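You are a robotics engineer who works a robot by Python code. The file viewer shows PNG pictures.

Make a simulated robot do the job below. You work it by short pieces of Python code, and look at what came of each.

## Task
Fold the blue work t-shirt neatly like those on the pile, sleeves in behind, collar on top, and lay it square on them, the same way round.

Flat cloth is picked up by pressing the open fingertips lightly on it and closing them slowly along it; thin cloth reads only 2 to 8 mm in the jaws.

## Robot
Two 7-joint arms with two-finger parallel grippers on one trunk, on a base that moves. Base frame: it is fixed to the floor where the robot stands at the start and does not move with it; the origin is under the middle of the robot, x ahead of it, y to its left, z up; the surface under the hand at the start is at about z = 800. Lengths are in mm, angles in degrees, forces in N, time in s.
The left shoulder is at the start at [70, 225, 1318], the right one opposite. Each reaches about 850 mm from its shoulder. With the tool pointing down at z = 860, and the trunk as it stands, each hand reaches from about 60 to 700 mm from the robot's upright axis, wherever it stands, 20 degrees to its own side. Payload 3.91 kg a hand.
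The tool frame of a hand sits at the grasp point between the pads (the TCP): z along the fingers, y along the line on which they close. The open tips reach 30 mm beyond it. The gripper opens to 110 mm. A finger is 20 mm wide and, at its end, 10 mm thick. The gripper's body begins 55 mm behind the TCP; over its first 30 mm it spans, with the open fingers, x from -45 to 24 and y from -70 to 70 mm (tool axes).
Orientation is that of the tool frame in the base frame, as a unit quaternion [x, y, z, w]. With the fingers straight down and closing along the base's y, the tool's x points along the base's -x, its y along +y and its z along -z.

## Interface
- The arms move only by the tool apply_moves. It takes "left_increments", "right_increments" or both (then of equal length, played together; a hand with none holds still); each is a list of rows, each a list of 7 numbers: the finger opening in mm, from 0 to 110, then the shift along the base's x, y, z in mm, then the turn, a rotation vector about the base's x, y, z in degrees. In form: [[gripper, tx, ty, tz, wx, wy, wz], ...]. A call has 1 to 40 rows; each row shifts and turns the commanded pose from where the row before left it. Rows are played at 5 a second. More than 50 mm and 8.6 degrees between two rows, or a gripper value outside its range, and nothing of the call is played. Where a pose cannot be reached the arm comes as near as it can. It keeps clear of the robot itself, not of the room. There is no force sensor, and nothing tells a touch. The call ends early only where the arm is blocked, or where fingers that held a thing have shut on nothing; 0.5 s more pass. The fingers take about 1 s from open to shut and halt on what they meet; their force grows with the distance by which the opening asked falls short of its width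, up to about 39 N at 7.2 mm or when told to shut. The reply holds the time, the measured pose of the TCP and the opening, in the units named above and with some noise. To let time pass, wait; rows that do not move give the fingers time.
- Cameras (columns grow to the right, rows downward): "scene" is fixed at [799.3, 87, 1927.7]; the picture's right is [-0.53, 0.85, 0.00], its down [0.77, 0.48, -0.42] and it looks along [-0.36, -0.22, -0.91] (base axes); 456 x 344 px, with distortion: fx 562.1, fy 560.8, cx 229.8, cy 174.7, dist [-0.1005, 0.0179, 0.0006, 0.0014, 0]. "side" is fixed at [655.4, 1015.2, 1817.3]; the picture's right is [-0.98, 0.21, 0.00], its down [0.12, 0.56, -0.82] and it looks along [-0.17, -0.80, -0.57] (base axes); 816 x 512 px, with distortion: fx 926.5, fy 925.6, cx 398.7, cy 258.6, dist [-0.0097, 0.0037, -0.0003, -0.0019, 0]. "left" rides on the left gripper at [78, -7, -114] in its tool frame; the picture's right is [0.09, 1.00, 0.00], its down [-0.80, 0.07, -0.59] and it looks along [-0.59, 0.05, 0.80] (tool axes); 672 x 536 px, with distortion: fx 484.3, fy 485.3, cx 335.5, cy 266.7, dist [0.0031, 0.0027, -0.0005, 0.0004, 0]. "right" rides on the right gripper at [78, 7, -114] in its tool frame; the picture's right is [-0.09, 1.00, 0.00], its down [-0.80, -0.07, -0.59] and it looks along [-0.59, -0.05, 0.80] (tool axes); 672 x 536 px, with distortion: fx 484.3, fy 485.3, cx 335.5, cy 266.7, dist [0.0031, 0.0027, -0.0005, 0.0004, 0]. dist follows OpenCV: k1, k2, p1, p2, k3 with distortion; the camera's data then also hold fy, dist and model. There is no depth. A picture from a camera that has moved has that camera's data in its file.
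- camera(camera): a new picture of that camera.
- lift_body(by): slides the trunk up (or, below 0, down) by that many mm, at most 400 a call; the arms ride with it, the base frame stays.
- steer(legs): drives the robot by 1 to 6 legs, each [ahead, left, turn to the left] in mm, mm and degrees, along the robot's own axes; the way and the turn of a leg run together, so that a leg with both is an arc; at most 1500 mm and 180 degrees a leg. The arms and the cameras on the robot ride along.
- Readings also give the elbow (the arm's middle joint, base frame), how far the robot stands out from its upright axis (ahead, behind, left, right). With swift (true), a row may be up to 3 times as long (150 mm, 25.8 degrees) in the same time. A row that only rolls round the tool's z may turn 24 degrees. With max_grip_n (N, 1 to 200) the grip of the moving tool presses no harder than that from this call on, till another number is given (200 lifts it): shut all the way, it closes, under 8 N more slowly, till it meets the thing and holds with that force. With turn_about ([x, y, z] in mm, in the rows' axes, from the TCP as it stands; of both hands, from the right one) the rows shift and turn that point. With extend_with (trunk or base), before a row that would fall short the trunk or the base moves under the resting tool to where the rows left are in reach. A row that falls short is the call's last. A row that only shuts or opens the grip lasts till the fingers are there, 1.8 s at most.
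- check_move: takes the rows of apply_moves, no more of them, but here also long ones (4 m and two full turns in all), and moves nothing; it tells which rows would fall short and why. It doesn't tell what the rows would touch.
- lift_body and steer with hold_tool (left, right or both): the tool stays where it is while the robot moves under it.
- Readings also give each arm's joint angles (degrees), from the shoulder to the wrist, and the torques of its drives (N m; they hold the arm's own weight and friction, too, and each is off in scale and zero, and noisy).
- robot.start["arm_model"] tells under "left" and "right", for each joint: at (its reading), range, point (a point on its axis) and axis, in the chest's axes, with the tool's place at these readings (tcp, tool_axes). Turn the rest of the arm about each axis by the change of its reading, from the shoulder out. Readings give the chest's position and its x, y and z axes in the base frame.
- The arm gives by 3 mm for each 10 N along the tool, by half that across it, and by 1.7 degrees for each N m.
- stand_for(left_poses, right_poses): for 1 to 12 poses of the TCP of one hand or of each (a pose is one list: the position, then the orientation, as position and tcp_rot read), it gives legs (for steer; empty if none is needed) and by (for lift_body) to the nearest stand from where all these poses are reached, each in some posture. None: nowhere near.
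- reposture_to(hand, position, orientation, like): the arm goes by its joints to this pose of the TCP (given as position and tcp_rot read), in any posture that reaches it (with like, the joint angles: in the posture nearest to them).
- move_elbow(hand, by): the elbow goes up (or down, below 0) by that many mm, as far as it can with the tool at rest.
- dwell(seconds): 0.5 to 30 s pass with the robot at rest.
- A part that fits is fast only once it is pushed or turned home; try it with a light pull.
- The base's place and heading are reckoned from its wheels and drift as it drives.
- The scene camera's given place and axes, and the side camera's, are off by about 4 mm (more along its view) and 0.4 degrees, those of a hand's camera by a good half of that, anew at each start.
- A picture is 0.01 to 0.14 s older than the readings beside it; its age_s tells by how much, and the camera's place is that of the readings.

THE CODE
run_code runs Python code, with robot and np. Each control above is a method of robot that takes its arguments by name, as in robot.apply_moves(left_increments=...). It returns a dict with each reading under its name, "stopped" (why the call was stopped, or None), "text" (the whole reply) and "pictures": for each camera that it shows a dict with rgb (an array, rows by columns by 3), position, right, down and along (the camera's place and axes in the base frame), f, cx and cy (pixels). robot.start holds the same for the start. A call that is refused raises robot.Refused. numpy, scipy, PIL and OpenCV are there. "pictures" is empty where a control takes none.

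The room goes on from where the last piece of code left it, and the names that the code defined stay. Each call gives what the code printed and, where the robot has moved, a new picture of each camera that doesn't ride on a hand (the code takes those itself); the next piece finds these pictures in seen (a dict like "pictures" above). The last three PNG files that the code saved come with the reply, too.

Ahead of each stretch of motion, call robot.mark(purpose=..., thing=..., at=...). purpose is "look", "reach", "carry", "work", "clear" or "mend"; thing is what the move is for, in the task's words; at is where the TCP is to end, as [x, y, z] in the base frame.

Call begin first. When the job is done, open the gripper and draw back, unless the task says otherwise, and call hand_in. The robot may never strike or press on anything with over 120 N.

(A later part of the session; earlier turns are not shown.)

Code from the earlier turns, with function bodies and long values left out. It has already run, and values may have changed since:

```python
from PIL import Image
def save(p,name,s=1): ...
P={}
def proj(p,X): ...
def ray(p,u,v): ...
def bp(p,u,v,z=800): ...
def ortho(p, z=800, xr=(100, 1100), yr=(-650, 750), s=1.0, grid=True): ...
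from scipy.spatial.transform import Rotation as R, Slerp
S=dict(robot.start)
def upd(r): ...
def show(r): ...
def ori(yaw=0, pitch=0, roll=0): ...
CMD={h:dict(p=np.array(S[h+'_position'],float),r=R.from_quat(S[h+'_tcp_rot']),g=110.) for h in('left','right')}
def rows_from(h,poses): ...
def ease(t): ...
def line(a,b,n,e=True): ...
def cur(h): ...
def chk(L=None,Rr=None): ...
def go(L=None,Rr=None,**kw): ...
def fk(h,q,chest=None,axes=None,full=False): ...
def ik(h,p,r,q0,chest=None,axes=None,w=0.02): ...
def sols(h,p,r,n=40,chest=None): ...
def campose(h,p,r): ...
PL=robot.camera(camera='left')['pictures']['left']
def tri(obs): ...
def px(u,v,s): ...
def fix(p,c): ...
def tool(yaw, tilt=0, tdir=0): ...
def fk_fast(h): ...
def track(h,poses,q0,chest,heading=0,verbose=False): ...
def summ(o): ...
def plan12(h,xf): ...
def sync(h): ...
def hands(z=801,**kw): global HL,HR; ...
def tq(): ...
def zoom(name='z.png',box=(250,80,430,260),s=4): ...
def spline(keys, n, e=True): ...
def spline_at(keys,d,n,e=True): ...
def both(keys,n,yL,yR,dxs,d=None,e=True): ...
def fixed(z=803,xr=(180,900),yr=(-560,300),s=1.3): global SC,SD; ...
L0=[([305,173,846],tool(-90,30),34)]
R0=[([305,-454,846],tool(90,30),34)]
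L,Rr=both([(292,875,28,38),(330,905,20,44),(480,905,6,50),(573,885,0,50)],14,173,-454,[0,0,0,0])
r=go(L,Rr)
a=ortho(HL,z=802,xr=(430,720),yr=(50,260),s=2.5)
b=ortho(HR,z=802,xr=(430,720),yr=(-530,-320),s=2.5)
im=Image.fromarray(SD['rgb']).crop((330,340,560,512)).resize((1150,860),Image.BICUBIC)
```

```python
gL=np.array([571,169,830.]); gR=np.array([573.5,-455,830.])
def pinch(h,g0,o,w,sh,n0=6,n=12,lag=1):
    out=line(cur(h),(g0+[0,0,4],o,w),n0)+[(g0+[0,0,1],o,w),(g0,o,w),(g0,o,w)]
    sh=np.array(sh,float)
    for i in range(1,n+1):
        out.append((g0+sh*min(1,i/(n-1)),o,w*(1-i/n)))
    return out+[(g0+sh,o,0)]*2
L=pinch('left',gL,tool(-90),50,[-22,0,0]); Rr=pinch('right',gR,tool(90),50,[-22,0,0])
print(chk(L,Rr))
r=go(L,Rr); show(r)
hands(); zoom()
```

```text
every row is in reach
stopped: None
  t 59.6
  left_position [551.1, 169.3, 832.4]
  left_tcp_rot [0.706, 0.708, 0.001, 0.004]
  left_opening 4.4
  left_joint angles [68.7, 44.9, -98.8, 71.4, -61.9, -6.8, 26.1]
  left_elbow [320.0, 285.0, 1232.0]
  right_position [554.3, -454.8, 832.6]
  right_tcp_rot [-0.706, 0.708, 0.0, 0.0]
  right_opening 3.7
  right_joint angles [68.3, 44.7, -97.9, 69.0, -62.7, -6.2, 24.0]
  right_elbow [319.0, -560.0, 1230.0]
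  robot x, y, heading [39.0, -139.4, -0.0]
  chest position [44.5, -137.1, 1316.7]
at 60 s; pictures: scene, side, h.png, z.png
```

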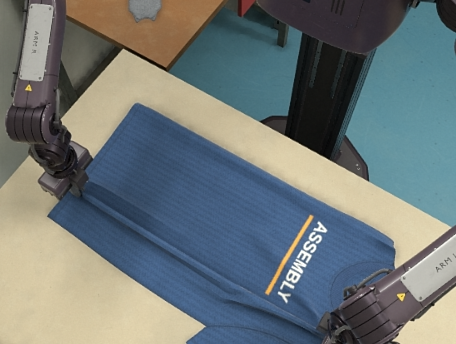

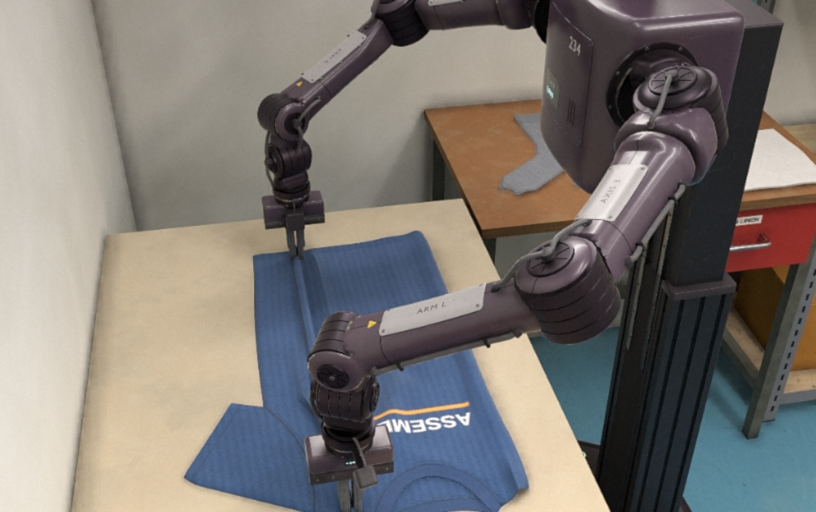

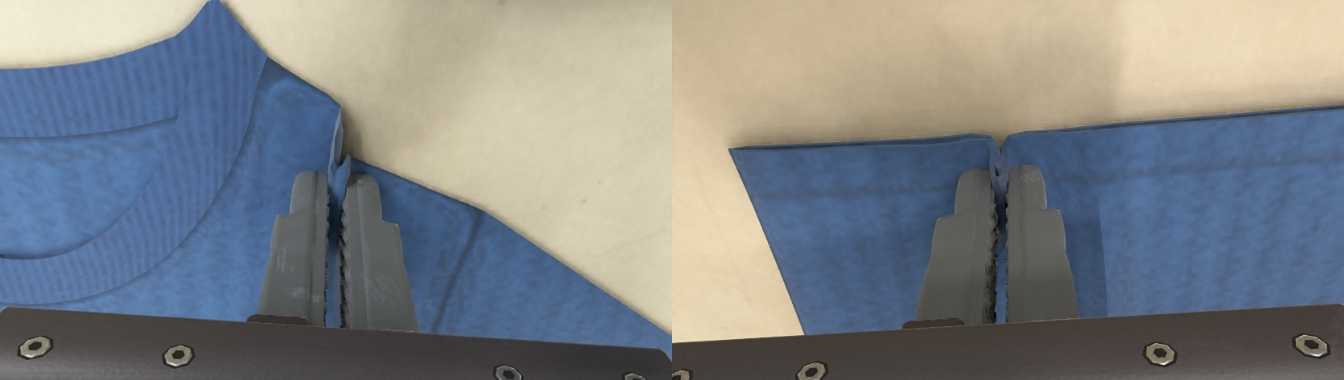

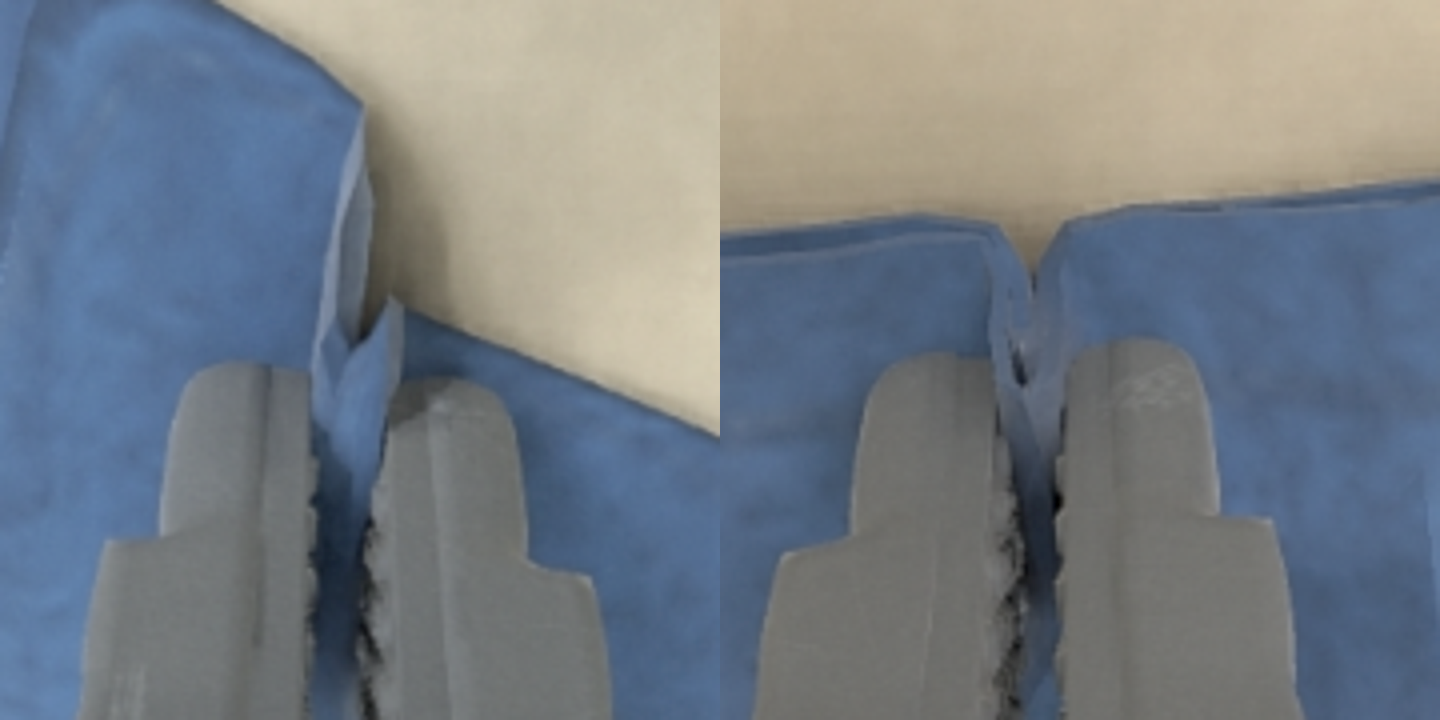

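```python
def T2tcp(x,h,t,g=0): return (x-30*np.sin(np.radians(t)),802+h+30*np.cos(np.radians(t)),t,g)
for tt in(0,10):
    L,Rr=both([T2tcp(505,62,0),T2tcp(422,158,tt/2),T2tcp(335,240,tt)],16,169.5,-455.5,[-2,-2,-2])
    print(tt,chk(L,Rr))
    o=track('left',L,S['left_joint angles'],np.array(S['chest position'])); print(summ(o),o[-1][3].round())
```

```text
0 left hand would fall short: row 15, 16 (row 15: joint 3, 5 at its end (1 is at the shoulder); short by 8.0 mm and 0.0 degrees; another posture of the arm reaches the last pose; with extend_with the robot looks for a place from which the rows are in reach)
right hand would fall short: row 15, 16 (row 15: joint 3, 5 at its end (1 is at the shoulder); short by 15.0 mm and 0.0 degrees; another posture of the arm reaches the last pose; with extend_with the robot looks for a place from which the rows are in reach)
err 32 margin 0 (j5 at 13) [ 140.   84. -136.  141.  -84.    6.   55.]
10 left hand would fall short: row 15, 16 (row 15: joint 4, 5 at its end (1 is at the shoulder); short by 14.0 mm and 1.0 degrees; the last pose is in reach with the trunk moved by 100.0 mm; with extend_with the robot looks for a place from which the rows are in reach)
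right hand would fall short: row 15, 16 (row 15: joint 4, 5 at its end (1 is at the shoulder); short by 7.0 mm and 0.0 degrees; the last pose is in reach with the trunk moved by 50.0 mm; with extend_with the robot looks for a place from which the rows are in reach)
err 35 margin 0 (j5 at 13) [ 79.  96. -74. 144. -84.  -4.  54.]
at 60 s; pictures: scene, side
```

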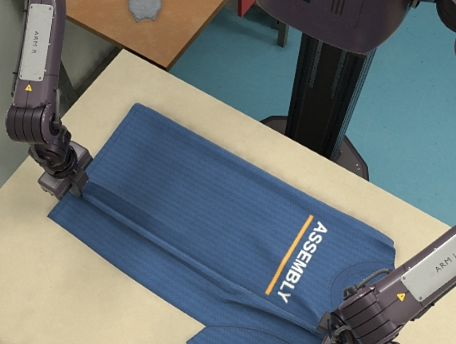

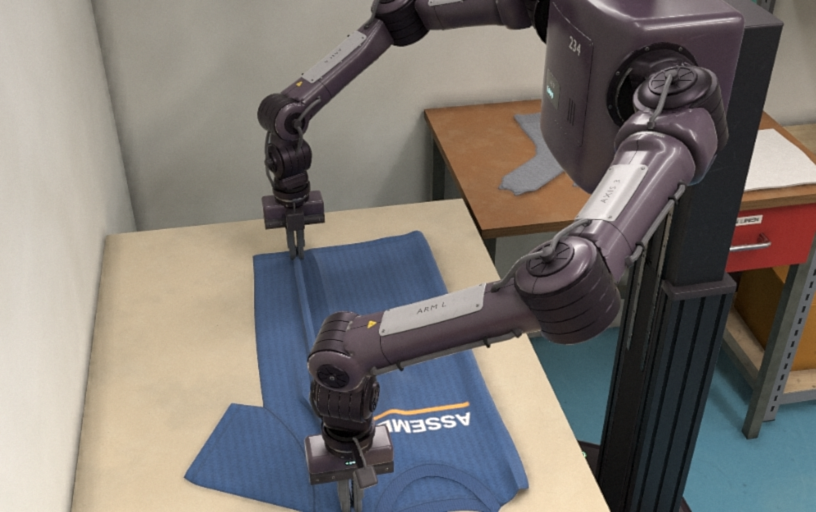

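```python
def bothT(keys,n,yL,yR,dx=0,d=None,e=True):
    # keys: fingertip x, height over the table, tilt toward +x, inward lean, grip
    KL=[cur('left')];KR=[cur('right')]
    for x,h,t,ln,g in keys:
        for K,y,s in((KL,yL,1),(KR,yR,-1)):
            o=R.from_euler('y',-t,degrees=True)*R.from_euler('x',-s*ln,degrees=True)*ori(-90*s)
            K.append((np.array([x+s*dx/2,y,802+h])+np.array([0,0,0])-o.apply([0,0,30])+[0,o.apply([0,0,12])[1],0],o,g))
    if d is None:
        Pp=np.array([k[0] for k in KL],float); d=np.r_[0,np.cumsum(np.linalg.norm(np.diff(Pp,axis=0),axis=1)+1e-3)]; d/=d[-1]
    return spline_at(KL,d,n,e),spline_at(KR,d,n,e)
for tt,ln in((0,6),(-5,8),(-5,10),(-10,12)):
    L,Rr=bothT([(505,62,0,0,0),(422,158,tt/2,ln/2,0),(335,240,tt,ln,0)],16,169.5,-455.5,-2)
    print(tt,ln,L[-1][0].round(),L[-1][1].apply([0,0,1]).round(2),chk(L,Rr))
    o=track('left',L,S['left_joint angles'],np.array(S['chest position'])); print(summ(o),o[-1][3].round())
```

```text
0 6 [ 334.  171. 1072.] [-0.   -0.1  -0.99] left hand would fall short: row 14, 15, 16 (row 14: joint 3, 5 at its end (1 is at the shoulder); short by 4.0 mm and 0.0 degrees; another posture of the arm reaches the last pose; with extend_with the robot looks for a place from which the rows are in reach)
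right hand would fall short: row 14, 15, 16 (row 14: joint 3, 5 at its end (1 is at the shoulder); short by 8.0 mm and 0.0 degrees; another posture of the arm reaches the last pose; with extend_with the robot looks for a place from which the rows are in reach)
err 35 margin 0 (j5 at 13) [ 110.   92. -105.  139.  -84.    8.   48.]
-5 8 [ 337.  172. 1072.] [-0.09 -0.14 -0.99] left hand would fall short: row 15, 16 (row 15: joint 3, 5 at its end (1 is at the shoulder); short by 10.0 mm and 0.0 degrees; another posture of the arm reaches the last pose; with extend_with the robot looks for a place from which the rows are in reach)
right hand would fall short: row 15, 16 (row 15: joint 3, 5 at its end (1 is at the shoulder); short by 15.0 mm and 1.0 degrees; another posture of the arm reaches the last pose; with extend_with the robot looks for a place from which the rows are in reach)
err 36 margin 0 (j5 at 13) [ 129.   88. -126.  135.  -84.   13.   47.]
-5 10 [ 337.  173. 1071.] [-0.09 -0.17 -0.98] left hand would fall short: row 15, 16 (row 15: joint 3, 5 at its end (1 is at the shoulder); short by 12.0 mm and 1.0 degrees; another posture of the arm reaches the last pose; with extend_with the robot looks for a place from which the rows are in reach)
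right hand would fall short: row 14, 15, 16 (row 14: joint 3, 5 at its end (1 is at the shoulder); short by 3.0 mm and 0.0 degrees; another posture of the arm reaches the last pose; with extend_with the robot looks for a place from which the rows are in reach)
err 35 margin 0 (j5 at 13) [ 120.   90. -117.  134.  -84.   13.   45.]
-10 12 [ 339.  173. 1071.] [-0.17 -0.21 -0.96] left hand would fall short: row 15, 16 (row 15: joint 3, 5 at its end (1 is at the shoulder); short by 5.0 mm and 0.0 degrees; another posture of the arm reaches the last pose; with extend_with the robot looks for a place from which the rows are in reach)
right hand would fall short: row 15, 16 (row 15: joint 3, 5 at its end (1 is at the shoulder); short by 10.0 mm and 1.0 degrees; another posture of the arm reaches the last pose; with extend_with the robot looks for a place from which the rows are in reach)
err 29 margin 0 (j5 at 14) [ 134.   86. -132.  130.  -84.   19.   44.]
at 60 s; pictures: scene, side
```

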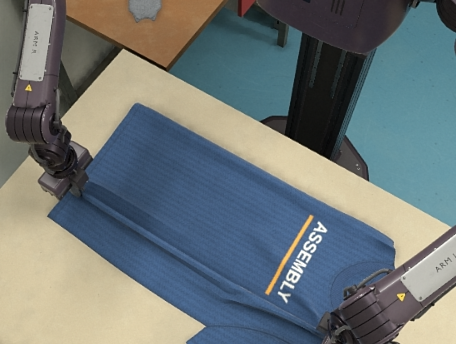

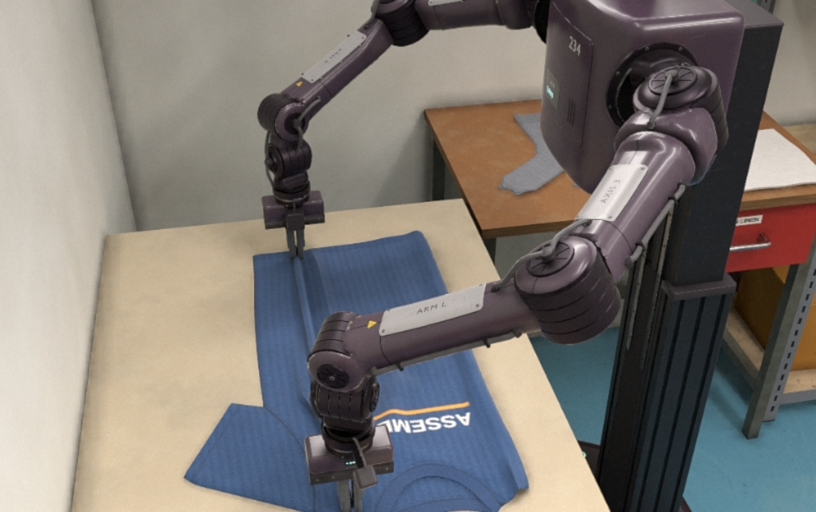

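```python
L,Rr=bothT([(505,58,0,0,0),(420,138,-2,0,0),(338,192,-4,0,0)],16,169.5,-455.5,-2)
txt=chk(L,Rr); print(txt)
if txt.startswith('every'):
    robot.mark(purpose='work',thing='blue t-shirt: fold the far side and sleeve in behind',at=[340,170,1074])
    r=go(L,Rr)
    r=upd(robot.lift_body(by=50)); show(r)
    for h in CMD: CMD[h]['p']=CMD[h]['p']+[0,0,50]
    hands()
    save(robot.camera(camera='side')['pictures']['side'],'sd.png',1.8)
    save(robot.camera(camera='scene')['pictures']['scene'],'sc.png',2.5)
```

```text
every row is in reach
stopped: None
  t 64.5
  left_position [339.6, 170.3, 1073.5]
  left_tcp_rot [0.705, 0.708, -0.026, -0.023]
  left_opening 4.4
  left_joint angles [115.7, 82.2, -124.2, 135.2, -83.6, -0.6, 52.1]
  left_elbow [167.0, 383.0, 1382.0]
  right_position [342.5, -456.2, 1073.3]
  right_tcp_rot [-0.706, 0.707, 0.025, -0.025]
  right_opening 3.7
  right_joint angles [119.2, 83.1, -127.7, 133.6, -83.9, -0.5, 49.3]
  right_elbow [160.0, -658.0, 1382.0]
  robot x, y, heading [39.0, -139.4, -0.0]
  chest position [43.6, -137.3, 1367.6]
at 66 s; pictures: scene, side, h.png, sd.png, sc.png
```

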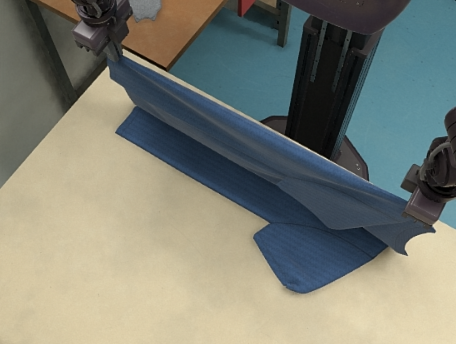

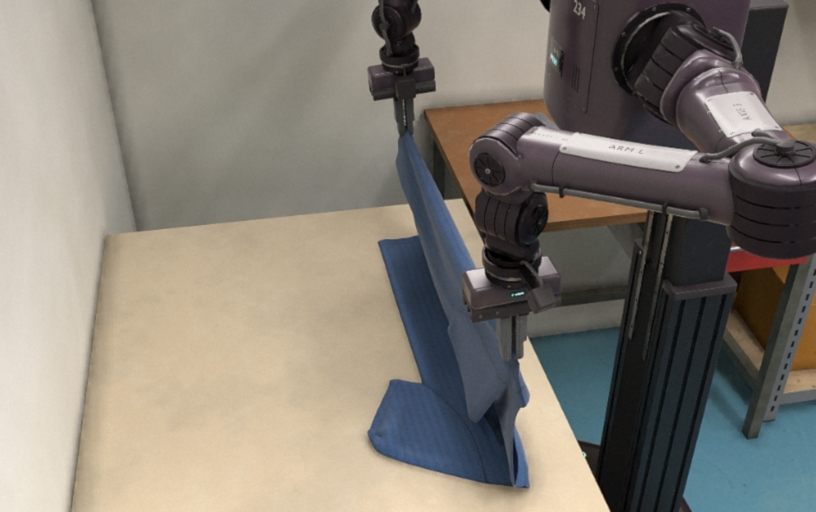

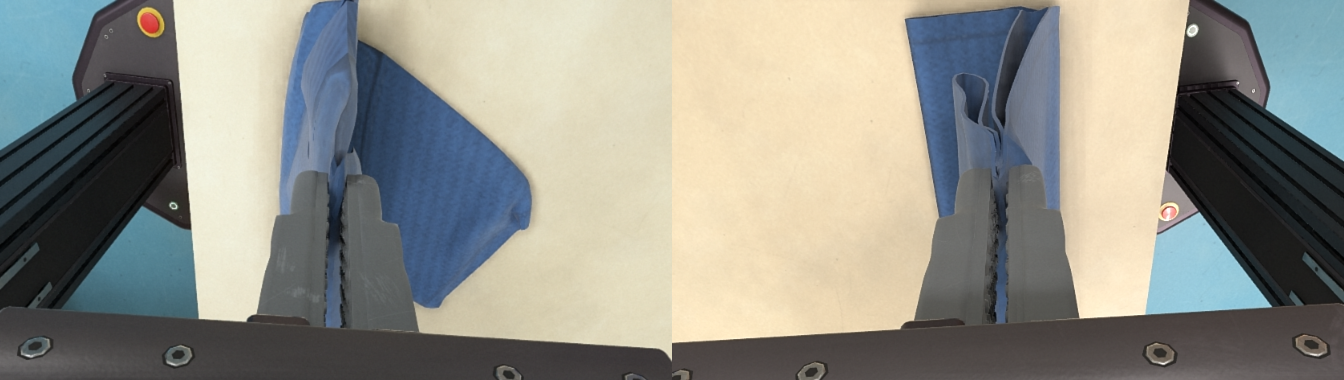

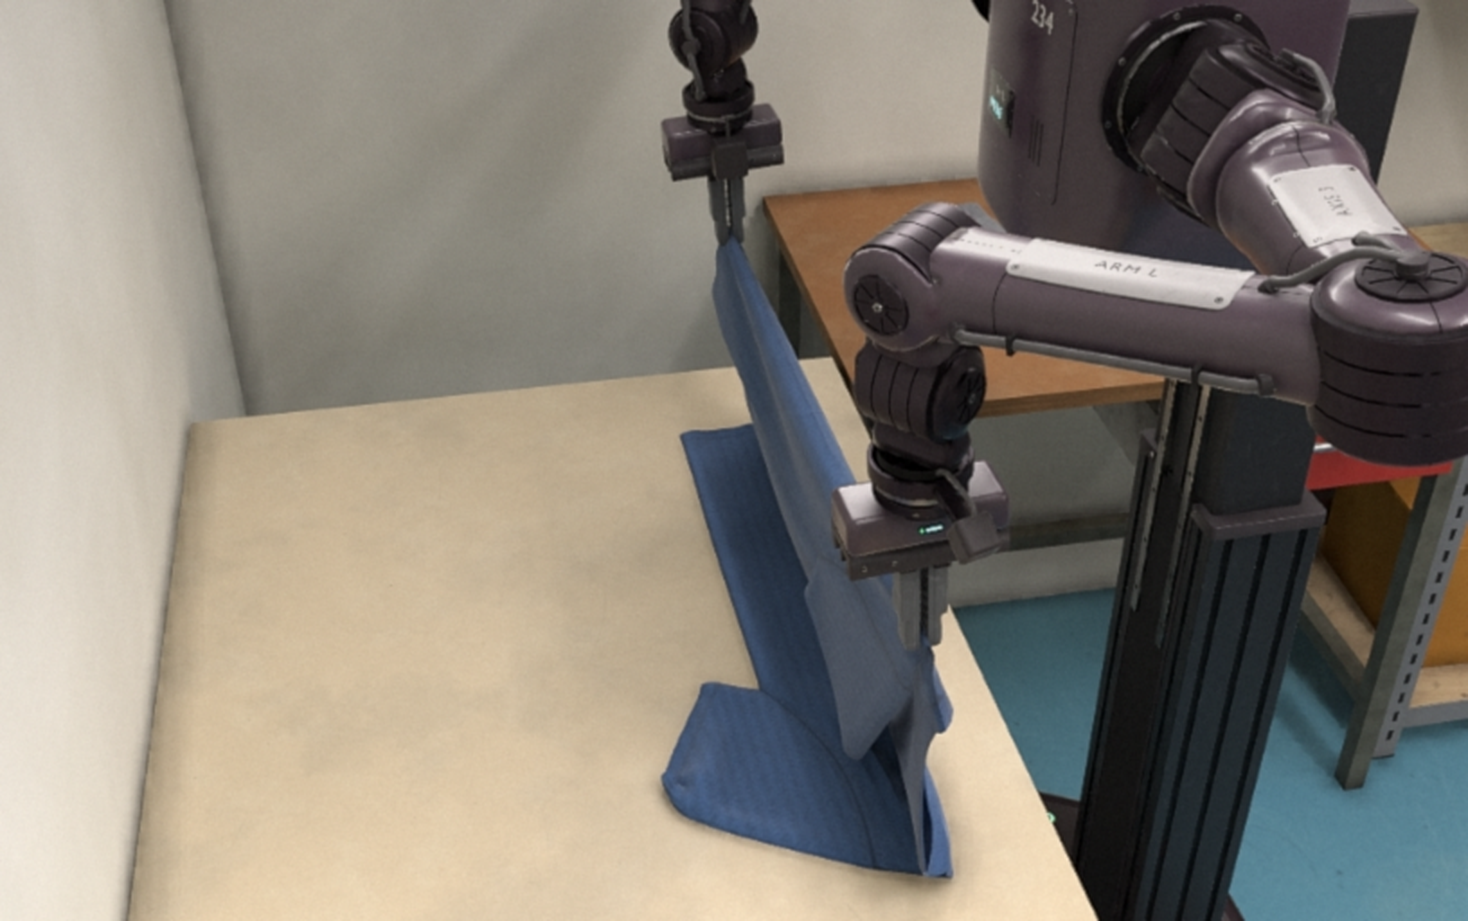

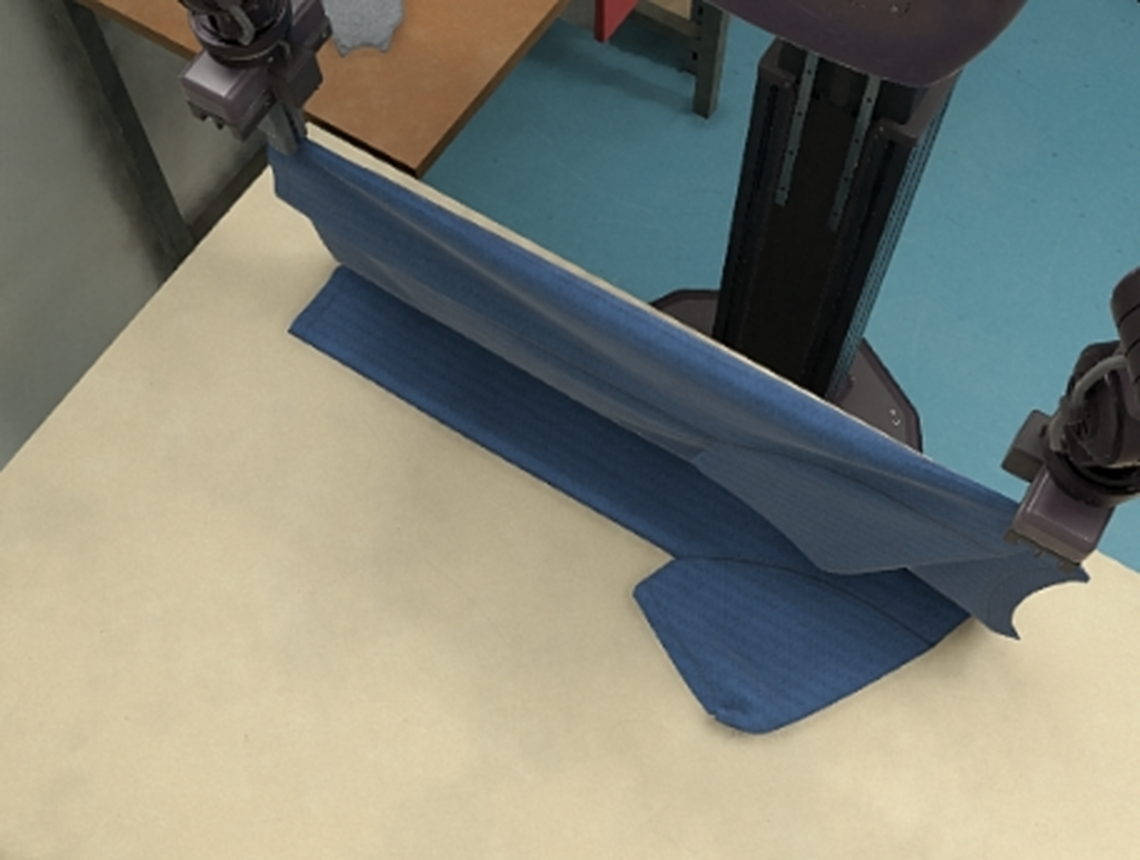

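```python
fixed()
print('tip',tri([(SC,*px(828,572,2.5)),(SD,*px(852,757,1.8))]))
print('underarm corner',tri([(SC,*px(695,461,2.5)),(SD,*px(806,592,1.8))]))
print('collar tip low',tri([(SC,*px(1018,638,2.5)),(SD,*px(912,770,1.8))]))
```

```text
tip (array([350. ,  59.5, 819.3]), [[0.2, -0.4], [-0.7, 0.4]])
underarm corner (array([354.8, -73.8, 892.9]), [[-0.4, 1.0], [1.1, -0.6]])
collar tip low (array([361.5, 205.3, 944.7]), [[2.7, -5.4], [-7.7, 3.9]])
at 66 s; pictures: osc.png, osd.png
```

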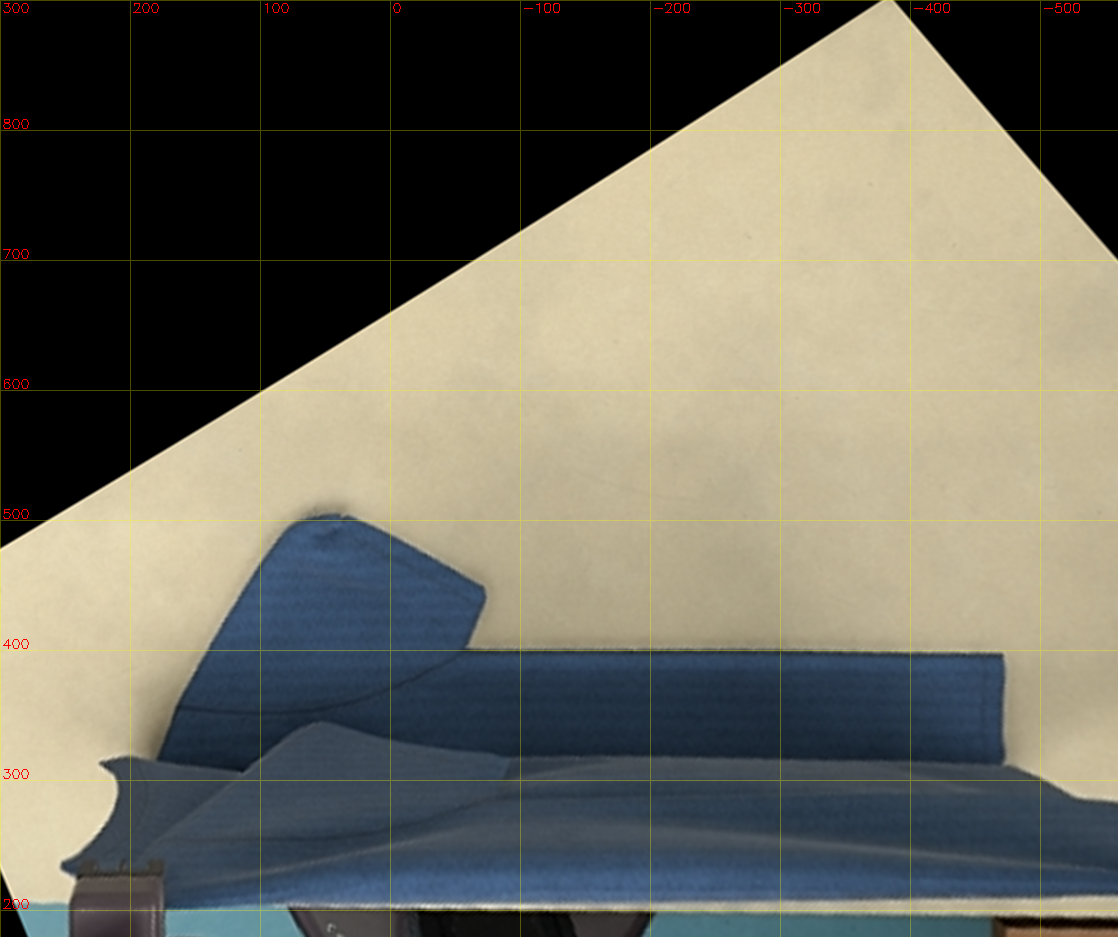

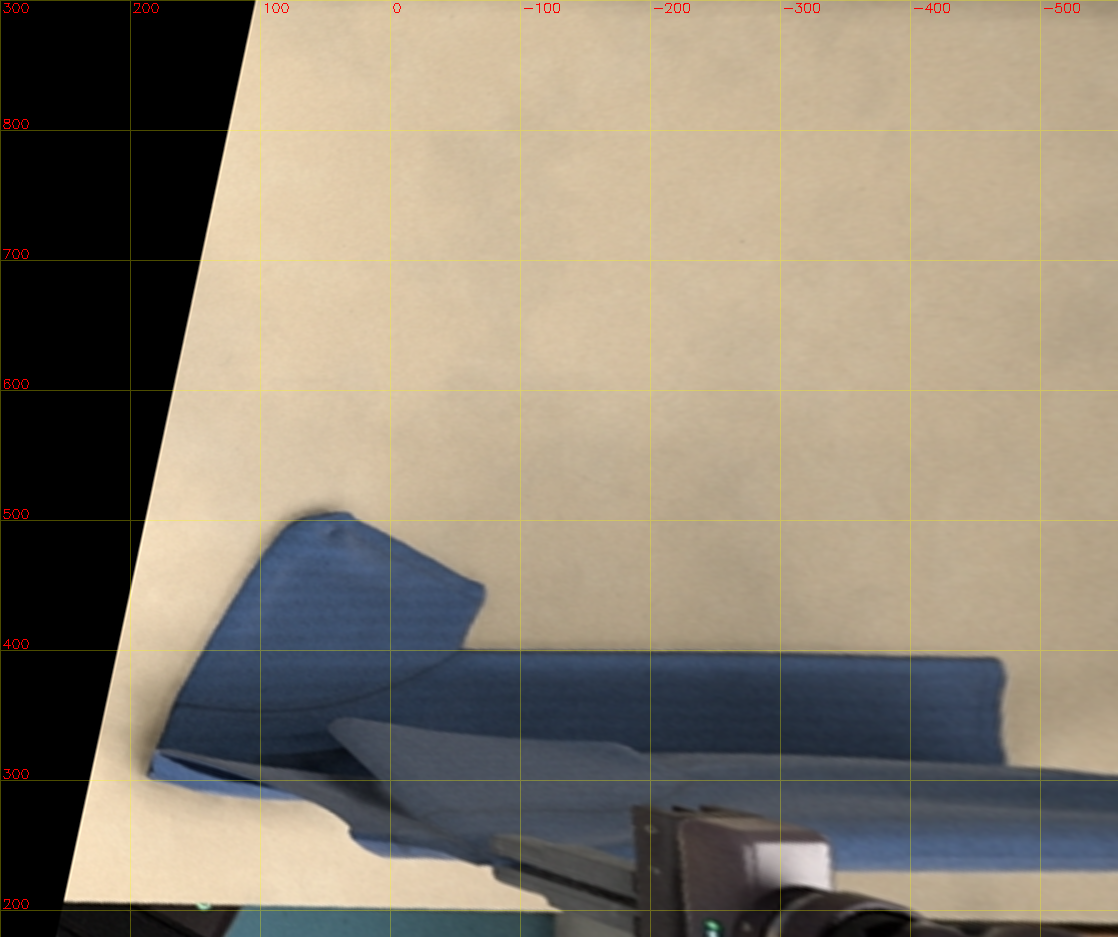

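```python
L,Rr=bothT([(350,215,-4,0,0),(395,155,-6,0,0),(455,95,-8,0,0),(520,38,-10,0,0),(556,13,-10,0,0)],22,169.5,-455.5,-2)
txt=chk(L,Rr); print(txt)
if txt.startswith('every'):
    robot.mark(purpose='work',thing='blue t-shirt: fold the far side and sleeve in behind',at=L[-1][0].round().tolist())
    r=go(L,Rr); show(r)
    hands(); fixed()
```

```text
every row is in reach
stopped: None
  t 71.5
  left_position [559.9, 170.6, 844.0]
  left_tcp_rot [0.703, 0.706, -0.06, -0.059]
  left_opening 4.4
  left_joint angles [74.4, 27.6, -122.9, 49.7, -57.9, 17.8, 29.2]
  left_elbow [371.0, 211.0, 1283.0]
  right_position [562.1, -455.6, 844.0]
  right_tcp_rot [-0.704, 0.705, 0.06, -0.061]
  right_opening 3.7
  right_joint angles [74.3, 27.3, -123.8, 47.9, -57.7, 19.0, 27.9]
  right_elbow [371.0, -485.0, 1282.0]
  robot x, y, heading [39.0, -139.4, -0.0]
  chest position [46.7, -137.3, 1366.7]
at 72 s; pictures: scene, side, h.png, osc.png, osd.png
```

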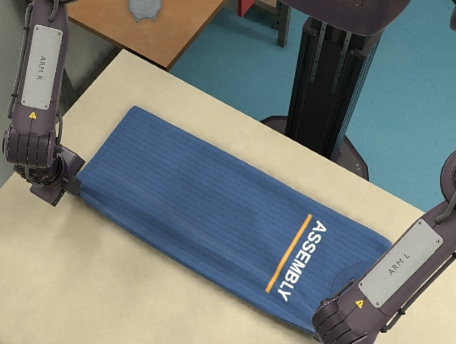

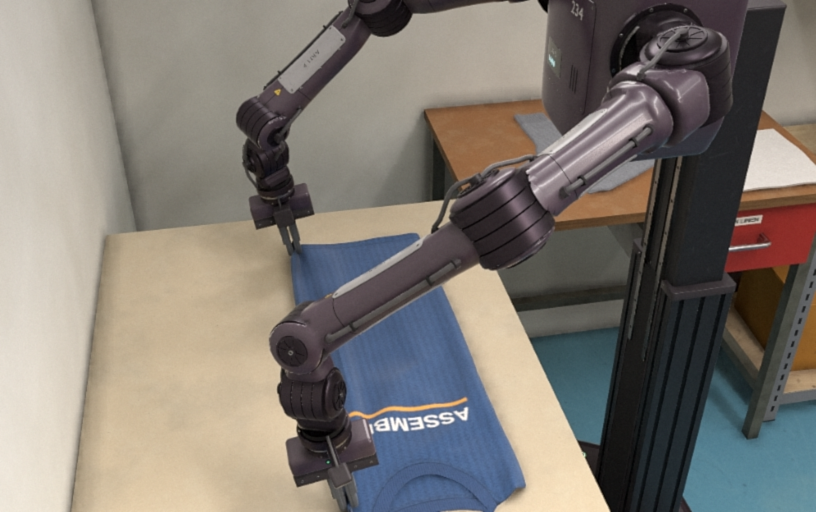

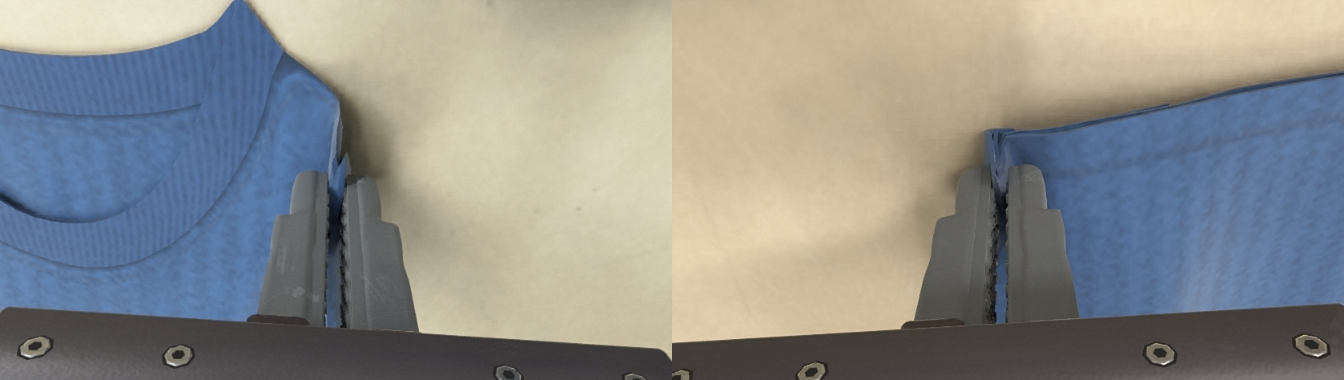

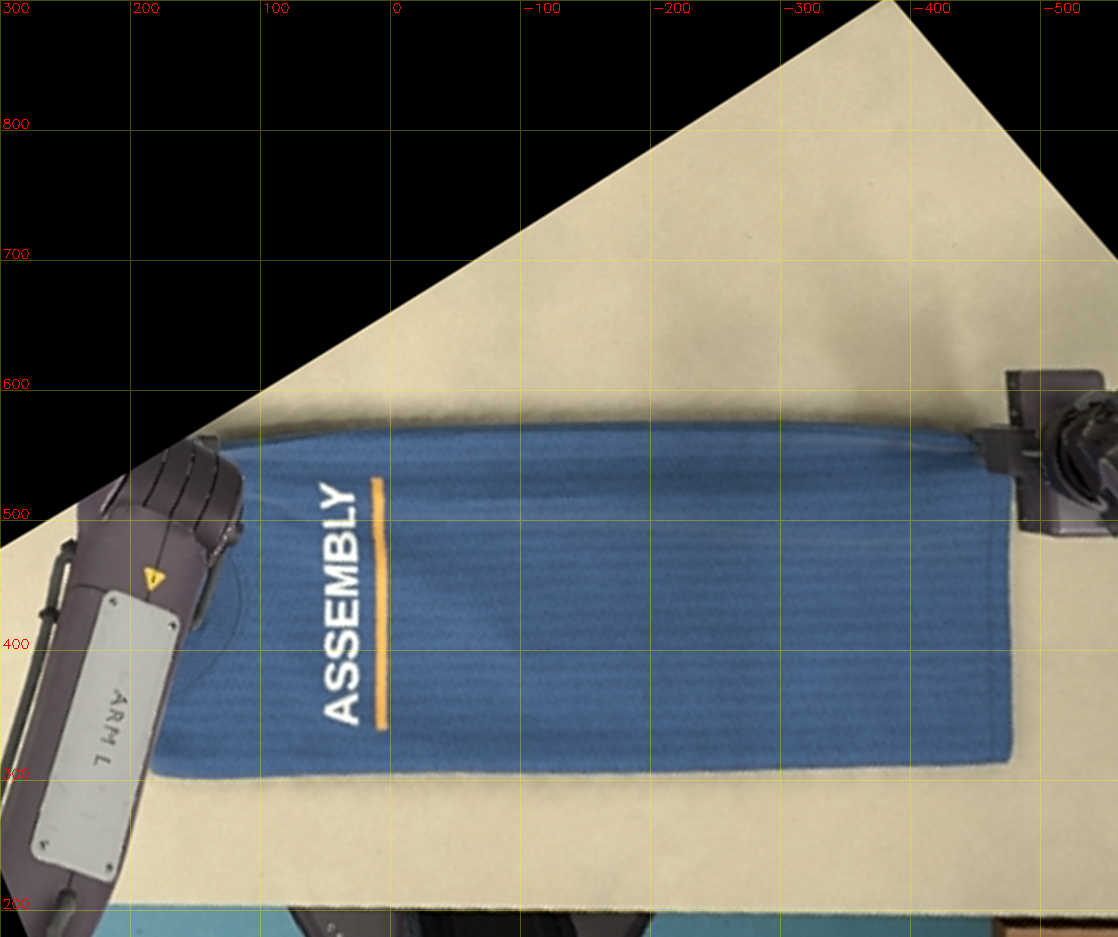

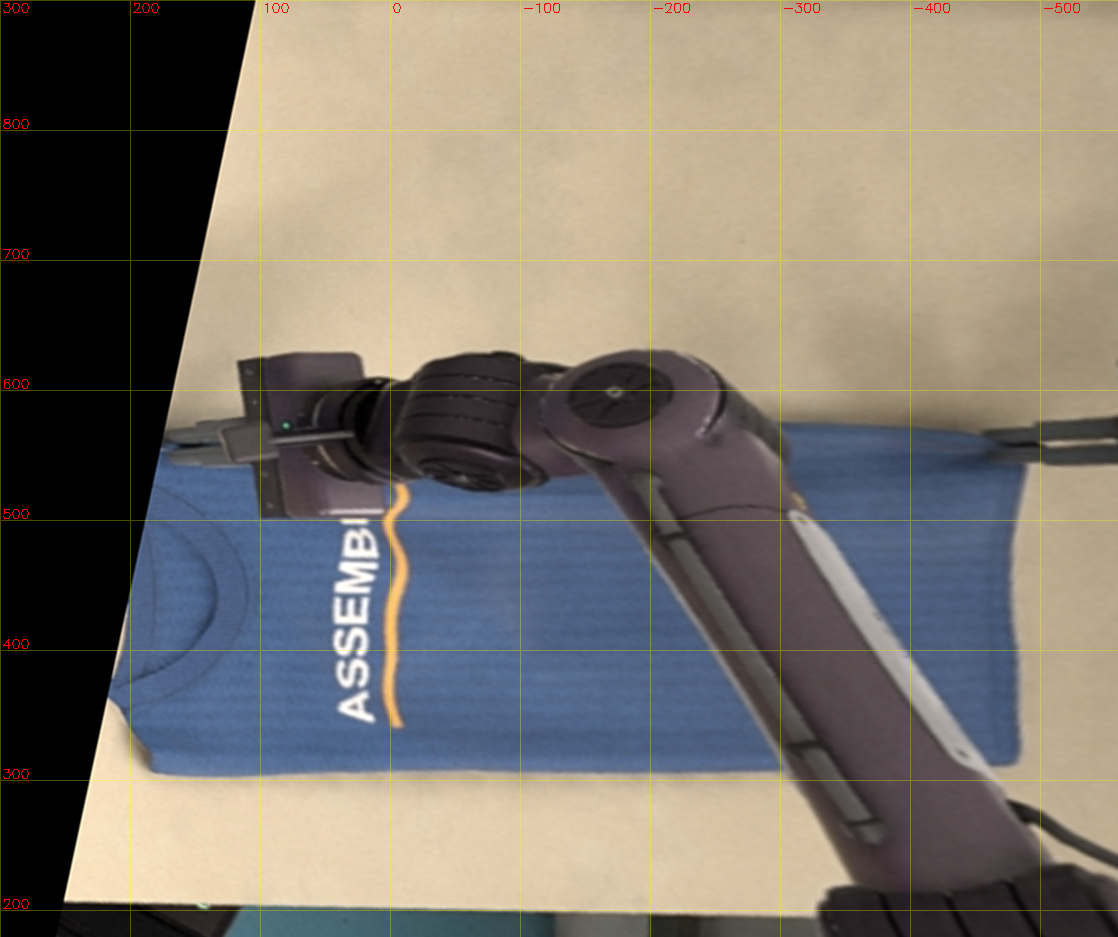

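```python
def crop(p,box,s,gam=0.7):
    a=np.array(Image.fromarray(p['rgb']).crop(box).resize((int((box[2]-box[0])*s),int((box[3]-box[1])*s)),Image.BICUBIC)).astype(float)
    return Image.fromarray((255*(a/255)**gam).astype(np.uint8))
crop(PL,(170,30,530,160),4).save('z1.png'); crop(P['left'],(560,20,672,360),3.5,0.55).save('z2.png')
for z in (845,850,855): print(z,[bp(PL,*px(u,v,1.8),z).round().tolist() for u,v in[(476,125),(803,123),(333,222),(922,211),(640,158)]])
print('bottom shirt',[bp(PL,*px(u,v,1.8),815).round().tolist() for u,v in[(483,88),(787,97),(345,178),(910,195)]])
```

```text
845 [[515.0, 327.0, 845.0], [508.0, 470.0, 845.0], [558.0, 265.0, 845.0], [545.0, 539.0, 845.0], [526.0, 399.0, 845.0]]
850 [[514.0, 327.0, 850.0], [506.0, 469.0, 850.0], [557.0, 265.0, 850.0], [543.0, 536.0, 850.0], [524.0, 398.0, 850.0]]
855 [[512.0, 327.0, 855.0], [505.0, 467.0, 855.0], [555.0, 266.0, 855.0], [542.0, 534.0, 855.0], [523.0, 397.0, 855.0]]
bottom shirt [[507.0, 331.0, 815.0], [504.0, 472.0, 815.0], [549.0, 268.0, 815.0], [547.0, 547.0, 815.0]]
at 72 s; pictures: z1.png, z2.png
```

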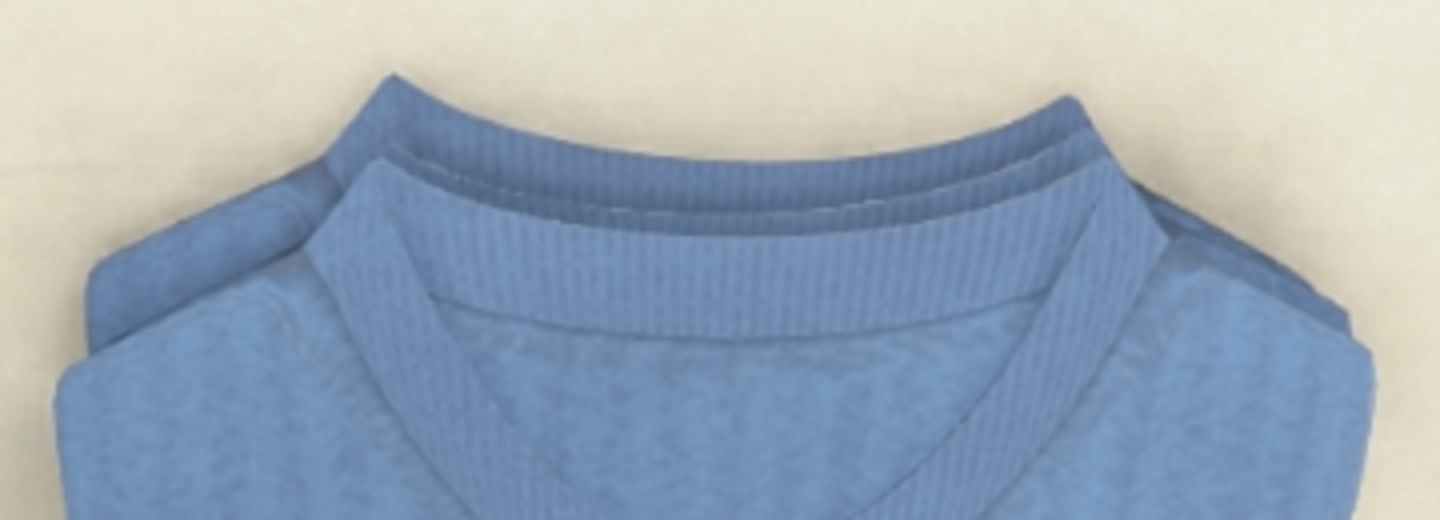

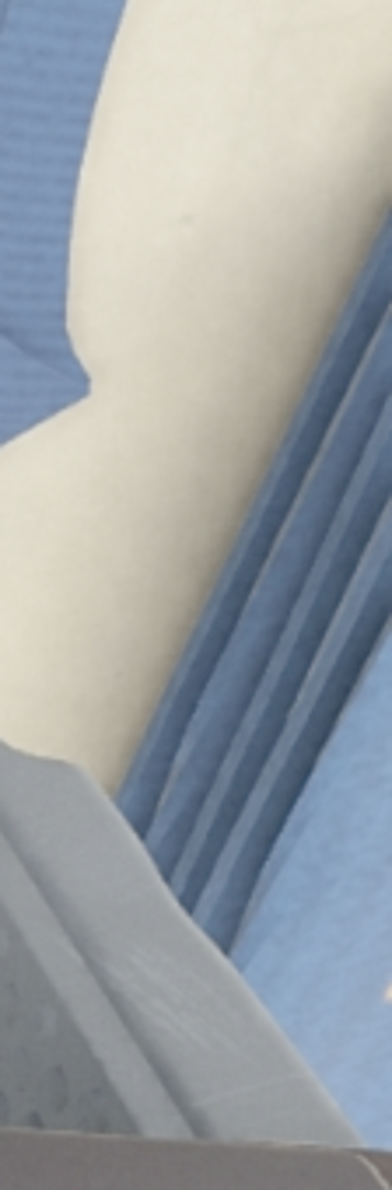

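```python
HALF=109
def pair(c,zT,ang,tL,tR,g=0,half=None):
    # c: middle of the fold line (fingertips), ang: 0 = line along x (left hand far), 90 = along y (left hand left)
    half=HALF if half is None else half
    u=np.array([np.cos(np.radians(ang)),np.sin(np.radians(ang)),0]); out=[]
    for s,yw,t in((1,180,tL),(-1,0,tR)):
        o=tool(yw+ang,t,ang-90)   # tilt>0: fingers point toward the hem side
        out.append((np.array([c[0],c[1],zT])+s*half*u-o.apply([0,0,30]),o,g))
    return out
def best(h,pose,chest,q0,heading=0):
    o=track(h,[pose]*3,q0,np.array(chest,float),heading)[-1]; return o
qL=[75,20,-110,60,-60,10,-60]; qR=[80,40,-110,110,-55,-10,130]
for cz in(1317,1367):
    a,b=pair((439,-144),802,0,0,0)
    for h,p,q in(('left',a,qL),('right',b,qR)):
        o=best(h,p,[45,-137,cz],q); print(cz,h,round(o[0]),round(o[1]),o[3].round(),o[4].round())
print('lift')
for c,zT,ang in[((450,-144),1050,0),((470,-144),1150,0),((480,-144),1160,30),((500,-140),1180,60),((500,-140),1195,90),((460,-140),1195,90)]:
    for h,i,q in(('left',0,[120,20,-130,70,-70,20,-60+ang]),('right',1,[120,40,-130,110,-70,10,130-ang])):
        res=[]
        for t in(-30,-15,0,15,30,45):
            o=best(h,pair(c,zT,ang,t,t)[i],[45,-137,1440],q); res.append(f"{t}:{o[1]:.0f}(j{o[2]})" if o[0]<1 else f"{t}:--")
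        print(c,zT,ang,h,res)
```

```text
1317 left 0 20 [  74.   -3. -114.   52.  -62.    1.  -32.] [ 395.   58. 1229.]
1317 right 0 3 [ 53.  17. -96.  99. -78. -37. 169.] [ 343. -430. 1141.]
1367 left 0 16 [  65.   -7. -110.   37.  -61.   -3.  -42.] [ 375.   35. 1237.]
1367 right 0 13 [ 44.  17. -92.  90. -71. -43. 156.] [ 314. -431. 1158.]
lift
(450, -144) 1050 0 left ['-30:--', '-15:6(j2)', '0:22(j5)', '15:31(j5)', '30:38(j3)', '45:41(j3)']
(450, -144) 1050 0 right ['-30:17(j4)', '-15:--', '0:--', '15:--', '30:--', '45:--']
(470, -144) 1150 0 left ['-30:--', '-15:4(j2)', '0:21(j5)', '15:28(j5)', '30:35(j5)', '45:44(j3)']
(470, -144) 1150 0 right ['-30:3(j7)', '-15:--', '0:--', '15:--', '30:--', '45:--']
(480, -144) 1160 30 left ['-30:--', '-15:10(j3)', '0:22(j5)', '15:28(j5)', '30:37(j3)', '45:34(j4)']
(480, -144) 1160 30 right ['-30:23(j4)', '-15:19(j4)', '0:13(j7)', '15:2(j7)', '30:--', '45:--']
(500, -140) 1180 60 left ['-30:--', '-15:11(j3)', '0:21(j5)', '15:25(j5)', '30:26(j4)', '45:18(j4)']
(500, -140) 1180 60 right ['-30:22(j3)', '-15:23(j5)', '0:23(j5)', '15:19(j4)', '30:15(j4)', '45:9(j2)']
(500, -140) 1195 90 left ['-30:6(j3)', '-15:17(j3)', '0:22(j5)', '15:22(j5)', '30:15(j4)', '45:8(j4)']
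(500, -140) 1195 90 right ['-30:6(j3)', '-15:17(j3)', '0:21(j5)', '15:22(j5)', '30:14(j4)', '45:8(j4)']
(460, -140) 1195 90 left ['-30:12(j3)', '-15:19(j3)', '0:22(j5)', '15:17(j4)', '30:7(j4)', '45:2(j4)']
(460, -140) 1195 90 right ['-30:11(j3)', '-15:19(j3)', '0:22(j5)', '15:16(j4)', '30:6(j4)', '45:1(j4)']
at 72 s; pictures: none, as the robot has not moved
```

```python
def pair(c,zT,ang,tL,tR,g=0,half=None,ywR=None):
    half=HALF if half is None else half; ywR=YWR if ywR is None else ywR
    u=np.array([np.cos(np.radians(ang)),np.sin(np.radians(ang)),0]); out=[]
    for s,yw,t in((1,180,tL),(-1,ywR,tR)):
        o=tool(yw+ang,t,ang-90)
        out.append((np.array([c[0],c[1],zT])+s*half*u-o.apply([0,0,30]),o,g))
    return out
def ppath(keys,n,e=True,d=None):
    from scipy.interpolate import PchipInterpolator
    K=np.array(keys,float)  # cx,cy,zT,ang,tL,tR
    if d is None:
        d=np.r_[0,np.cumsum(np.linalg.norm(np.diff(K[:,:4],axis=0)*[1,1,1,3],axis=1))]; d/=d[-1]
    f=PchipInterpolator(d,K); L=[];Rr=[]
    for i in range(1,n+1):
        k=f(min(1,ease(i/n) if e else i/n)); a,b=pair(k[:2],k[2],k[3],k[4],k[5]); L.append(a);Rr.append(b)
    return L,Rr
for YWR in(0,180):
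  for keys in([(439,-144,877,0,0,0),(450,-115,1020,0,0,-15),(470,-90,1140,10,0,-20),(480,-88,1200,50,0,-10),(480,-88,1215,90,0,0)],
              [(439,-144,877,0,0,0),(465,-135,1020,10,0,-15),(485,-120,1140,30,0,-15),(490,-100,1200,60,0,-5),(480,-88,1215,90,0,0)]):
    L,Rr=ppath(keys,16,False)
    qr=[44,17,-92,90,-71,-43,156-YWR]
    oL=track('left',L,[65,-7,-110,37,-61,-3,-42],np.array([45,-137,1442])); oR=track('right',Rr,qr,np.array([45,-137,1442]))
    print(YWR,summ(oL),'|',summ(oR),[round(a[1]) for a in oR],oR[-1][3].round())
```

```text
0 err 0 margin 18 (j5 at 15) | err 5 margin 0 (j7 at 5) [13, 11, 8, 4, 1, 0, 0, 0, 4, 12, 22, 24, 25, 25, 24, 23] [ 129.   18. -124.  108.  -59.   29.   87.]
0 err 0 margin 18 (j5 at 15) | err 0 margin 14 (j5 at 0) [14, 16, 17, 17, 15, 15, 16, 18, 23, 24, 24, 25, 25, 25, 24, 23] [ 129.   18. -124.  108.  -59.   29.   87.]
180 err 0 margin 18 (j5 at 15) | err 0 margin 17 (j5 at 0) [17, 21, 24, 25, 25, 22, 20, 19, 20, 21, 24, 27, 26, 25, 24, 23] [ 129.   18. -124.  108.  -59.   29.  -93.]
180 err 0 margin 18 (j5 at 15) | err 0 margin 18 (j5 at 0) [18, 22, 25, 26, 26, 24, 23, 22, 23, 24, 26, 25, 25, 25, 24, 23] [ 129.   18. -124.  108.  -59.   29.  -93.]
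at 72 s; pictures: none, as the robot has not moved
```

```python
YWR=0
pl,pr=cur('left'),cur('right')
L0=[(pl[0]+[4,0,0],pl[1],12),(pl[0]+[9,0,1],pl[1],22),(pl[0]+[14,0,2],pl[1],30),(pl[0]+[17,0,6],pl[1],34)]
R0=[(pr[0]+[4,0,0],pr[1],12),(pr[0]+[9,0,1],pr[1],22),(pr[0]+[14,0,2],pr[1],30),(pr[0]+[17,0,6],pr[1],34)]
KL=[L0[-1],([580,165,885],tool(-93,-4),40),([560,60,915],tool(-125),52),([548,-140,905],tool(-180),60)]
KR=[R0[-1],([580,-452,885],tool(87,-4),40),([500,-350,915],tool(55),52),([330,-140,905],tool(0),60)]
d=[0,0.17,0.5,1]
L=L0+spline_at(KL,d,18); Rr=R0+spline_at(KR,d,18)
txt=chk(L,Rr); print(txt)
if txt.startswith('every'):
    robot.mark(purpose='clear',thing='blue t-shirt, far fold',at=[580,165,885])
    r=go(L[:8],Rr[:8])
    robot.mark(purpose='reach',thing='blue t-shirt, cross fold line at both edges',at=[548,-144,835])
    r=go(L[8:],Rr[8:]); show(r)
    hands(); fixed(z=810)
```

```text
every row is in reach
stopped: None
  t 77.9
  left_position [547.5, -139.4, 904.7]
  left_tcp_rot [1.0, 0.004, 0.0, -0.002]
  left_opening 60.7
  left_joint angles [85.6, -2.6, -127.7, 64.1, -53.9, 11.1, -17.7]
  left_elbow [407.0, 58.0, 1332.0]
  right_position [330.5, -141.4, 902.9]
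  right_tcp_rot [-0.003, 1.0, 0.004, -0.002]
  right_opening 60.5
  right_joint angles [52.7, 16.9, -92.0, 101.9, -83.6, -37.5, 173.0]
  right_elbow [342.0, -431.0, 1189.0]
  robot x, y, heading [39.0, -139.4, -0.0]
  chest position [45.7, -137.8, 1366.4]
at 78 s; pictures: scene, side, h.png, osc.png, osd.png
```

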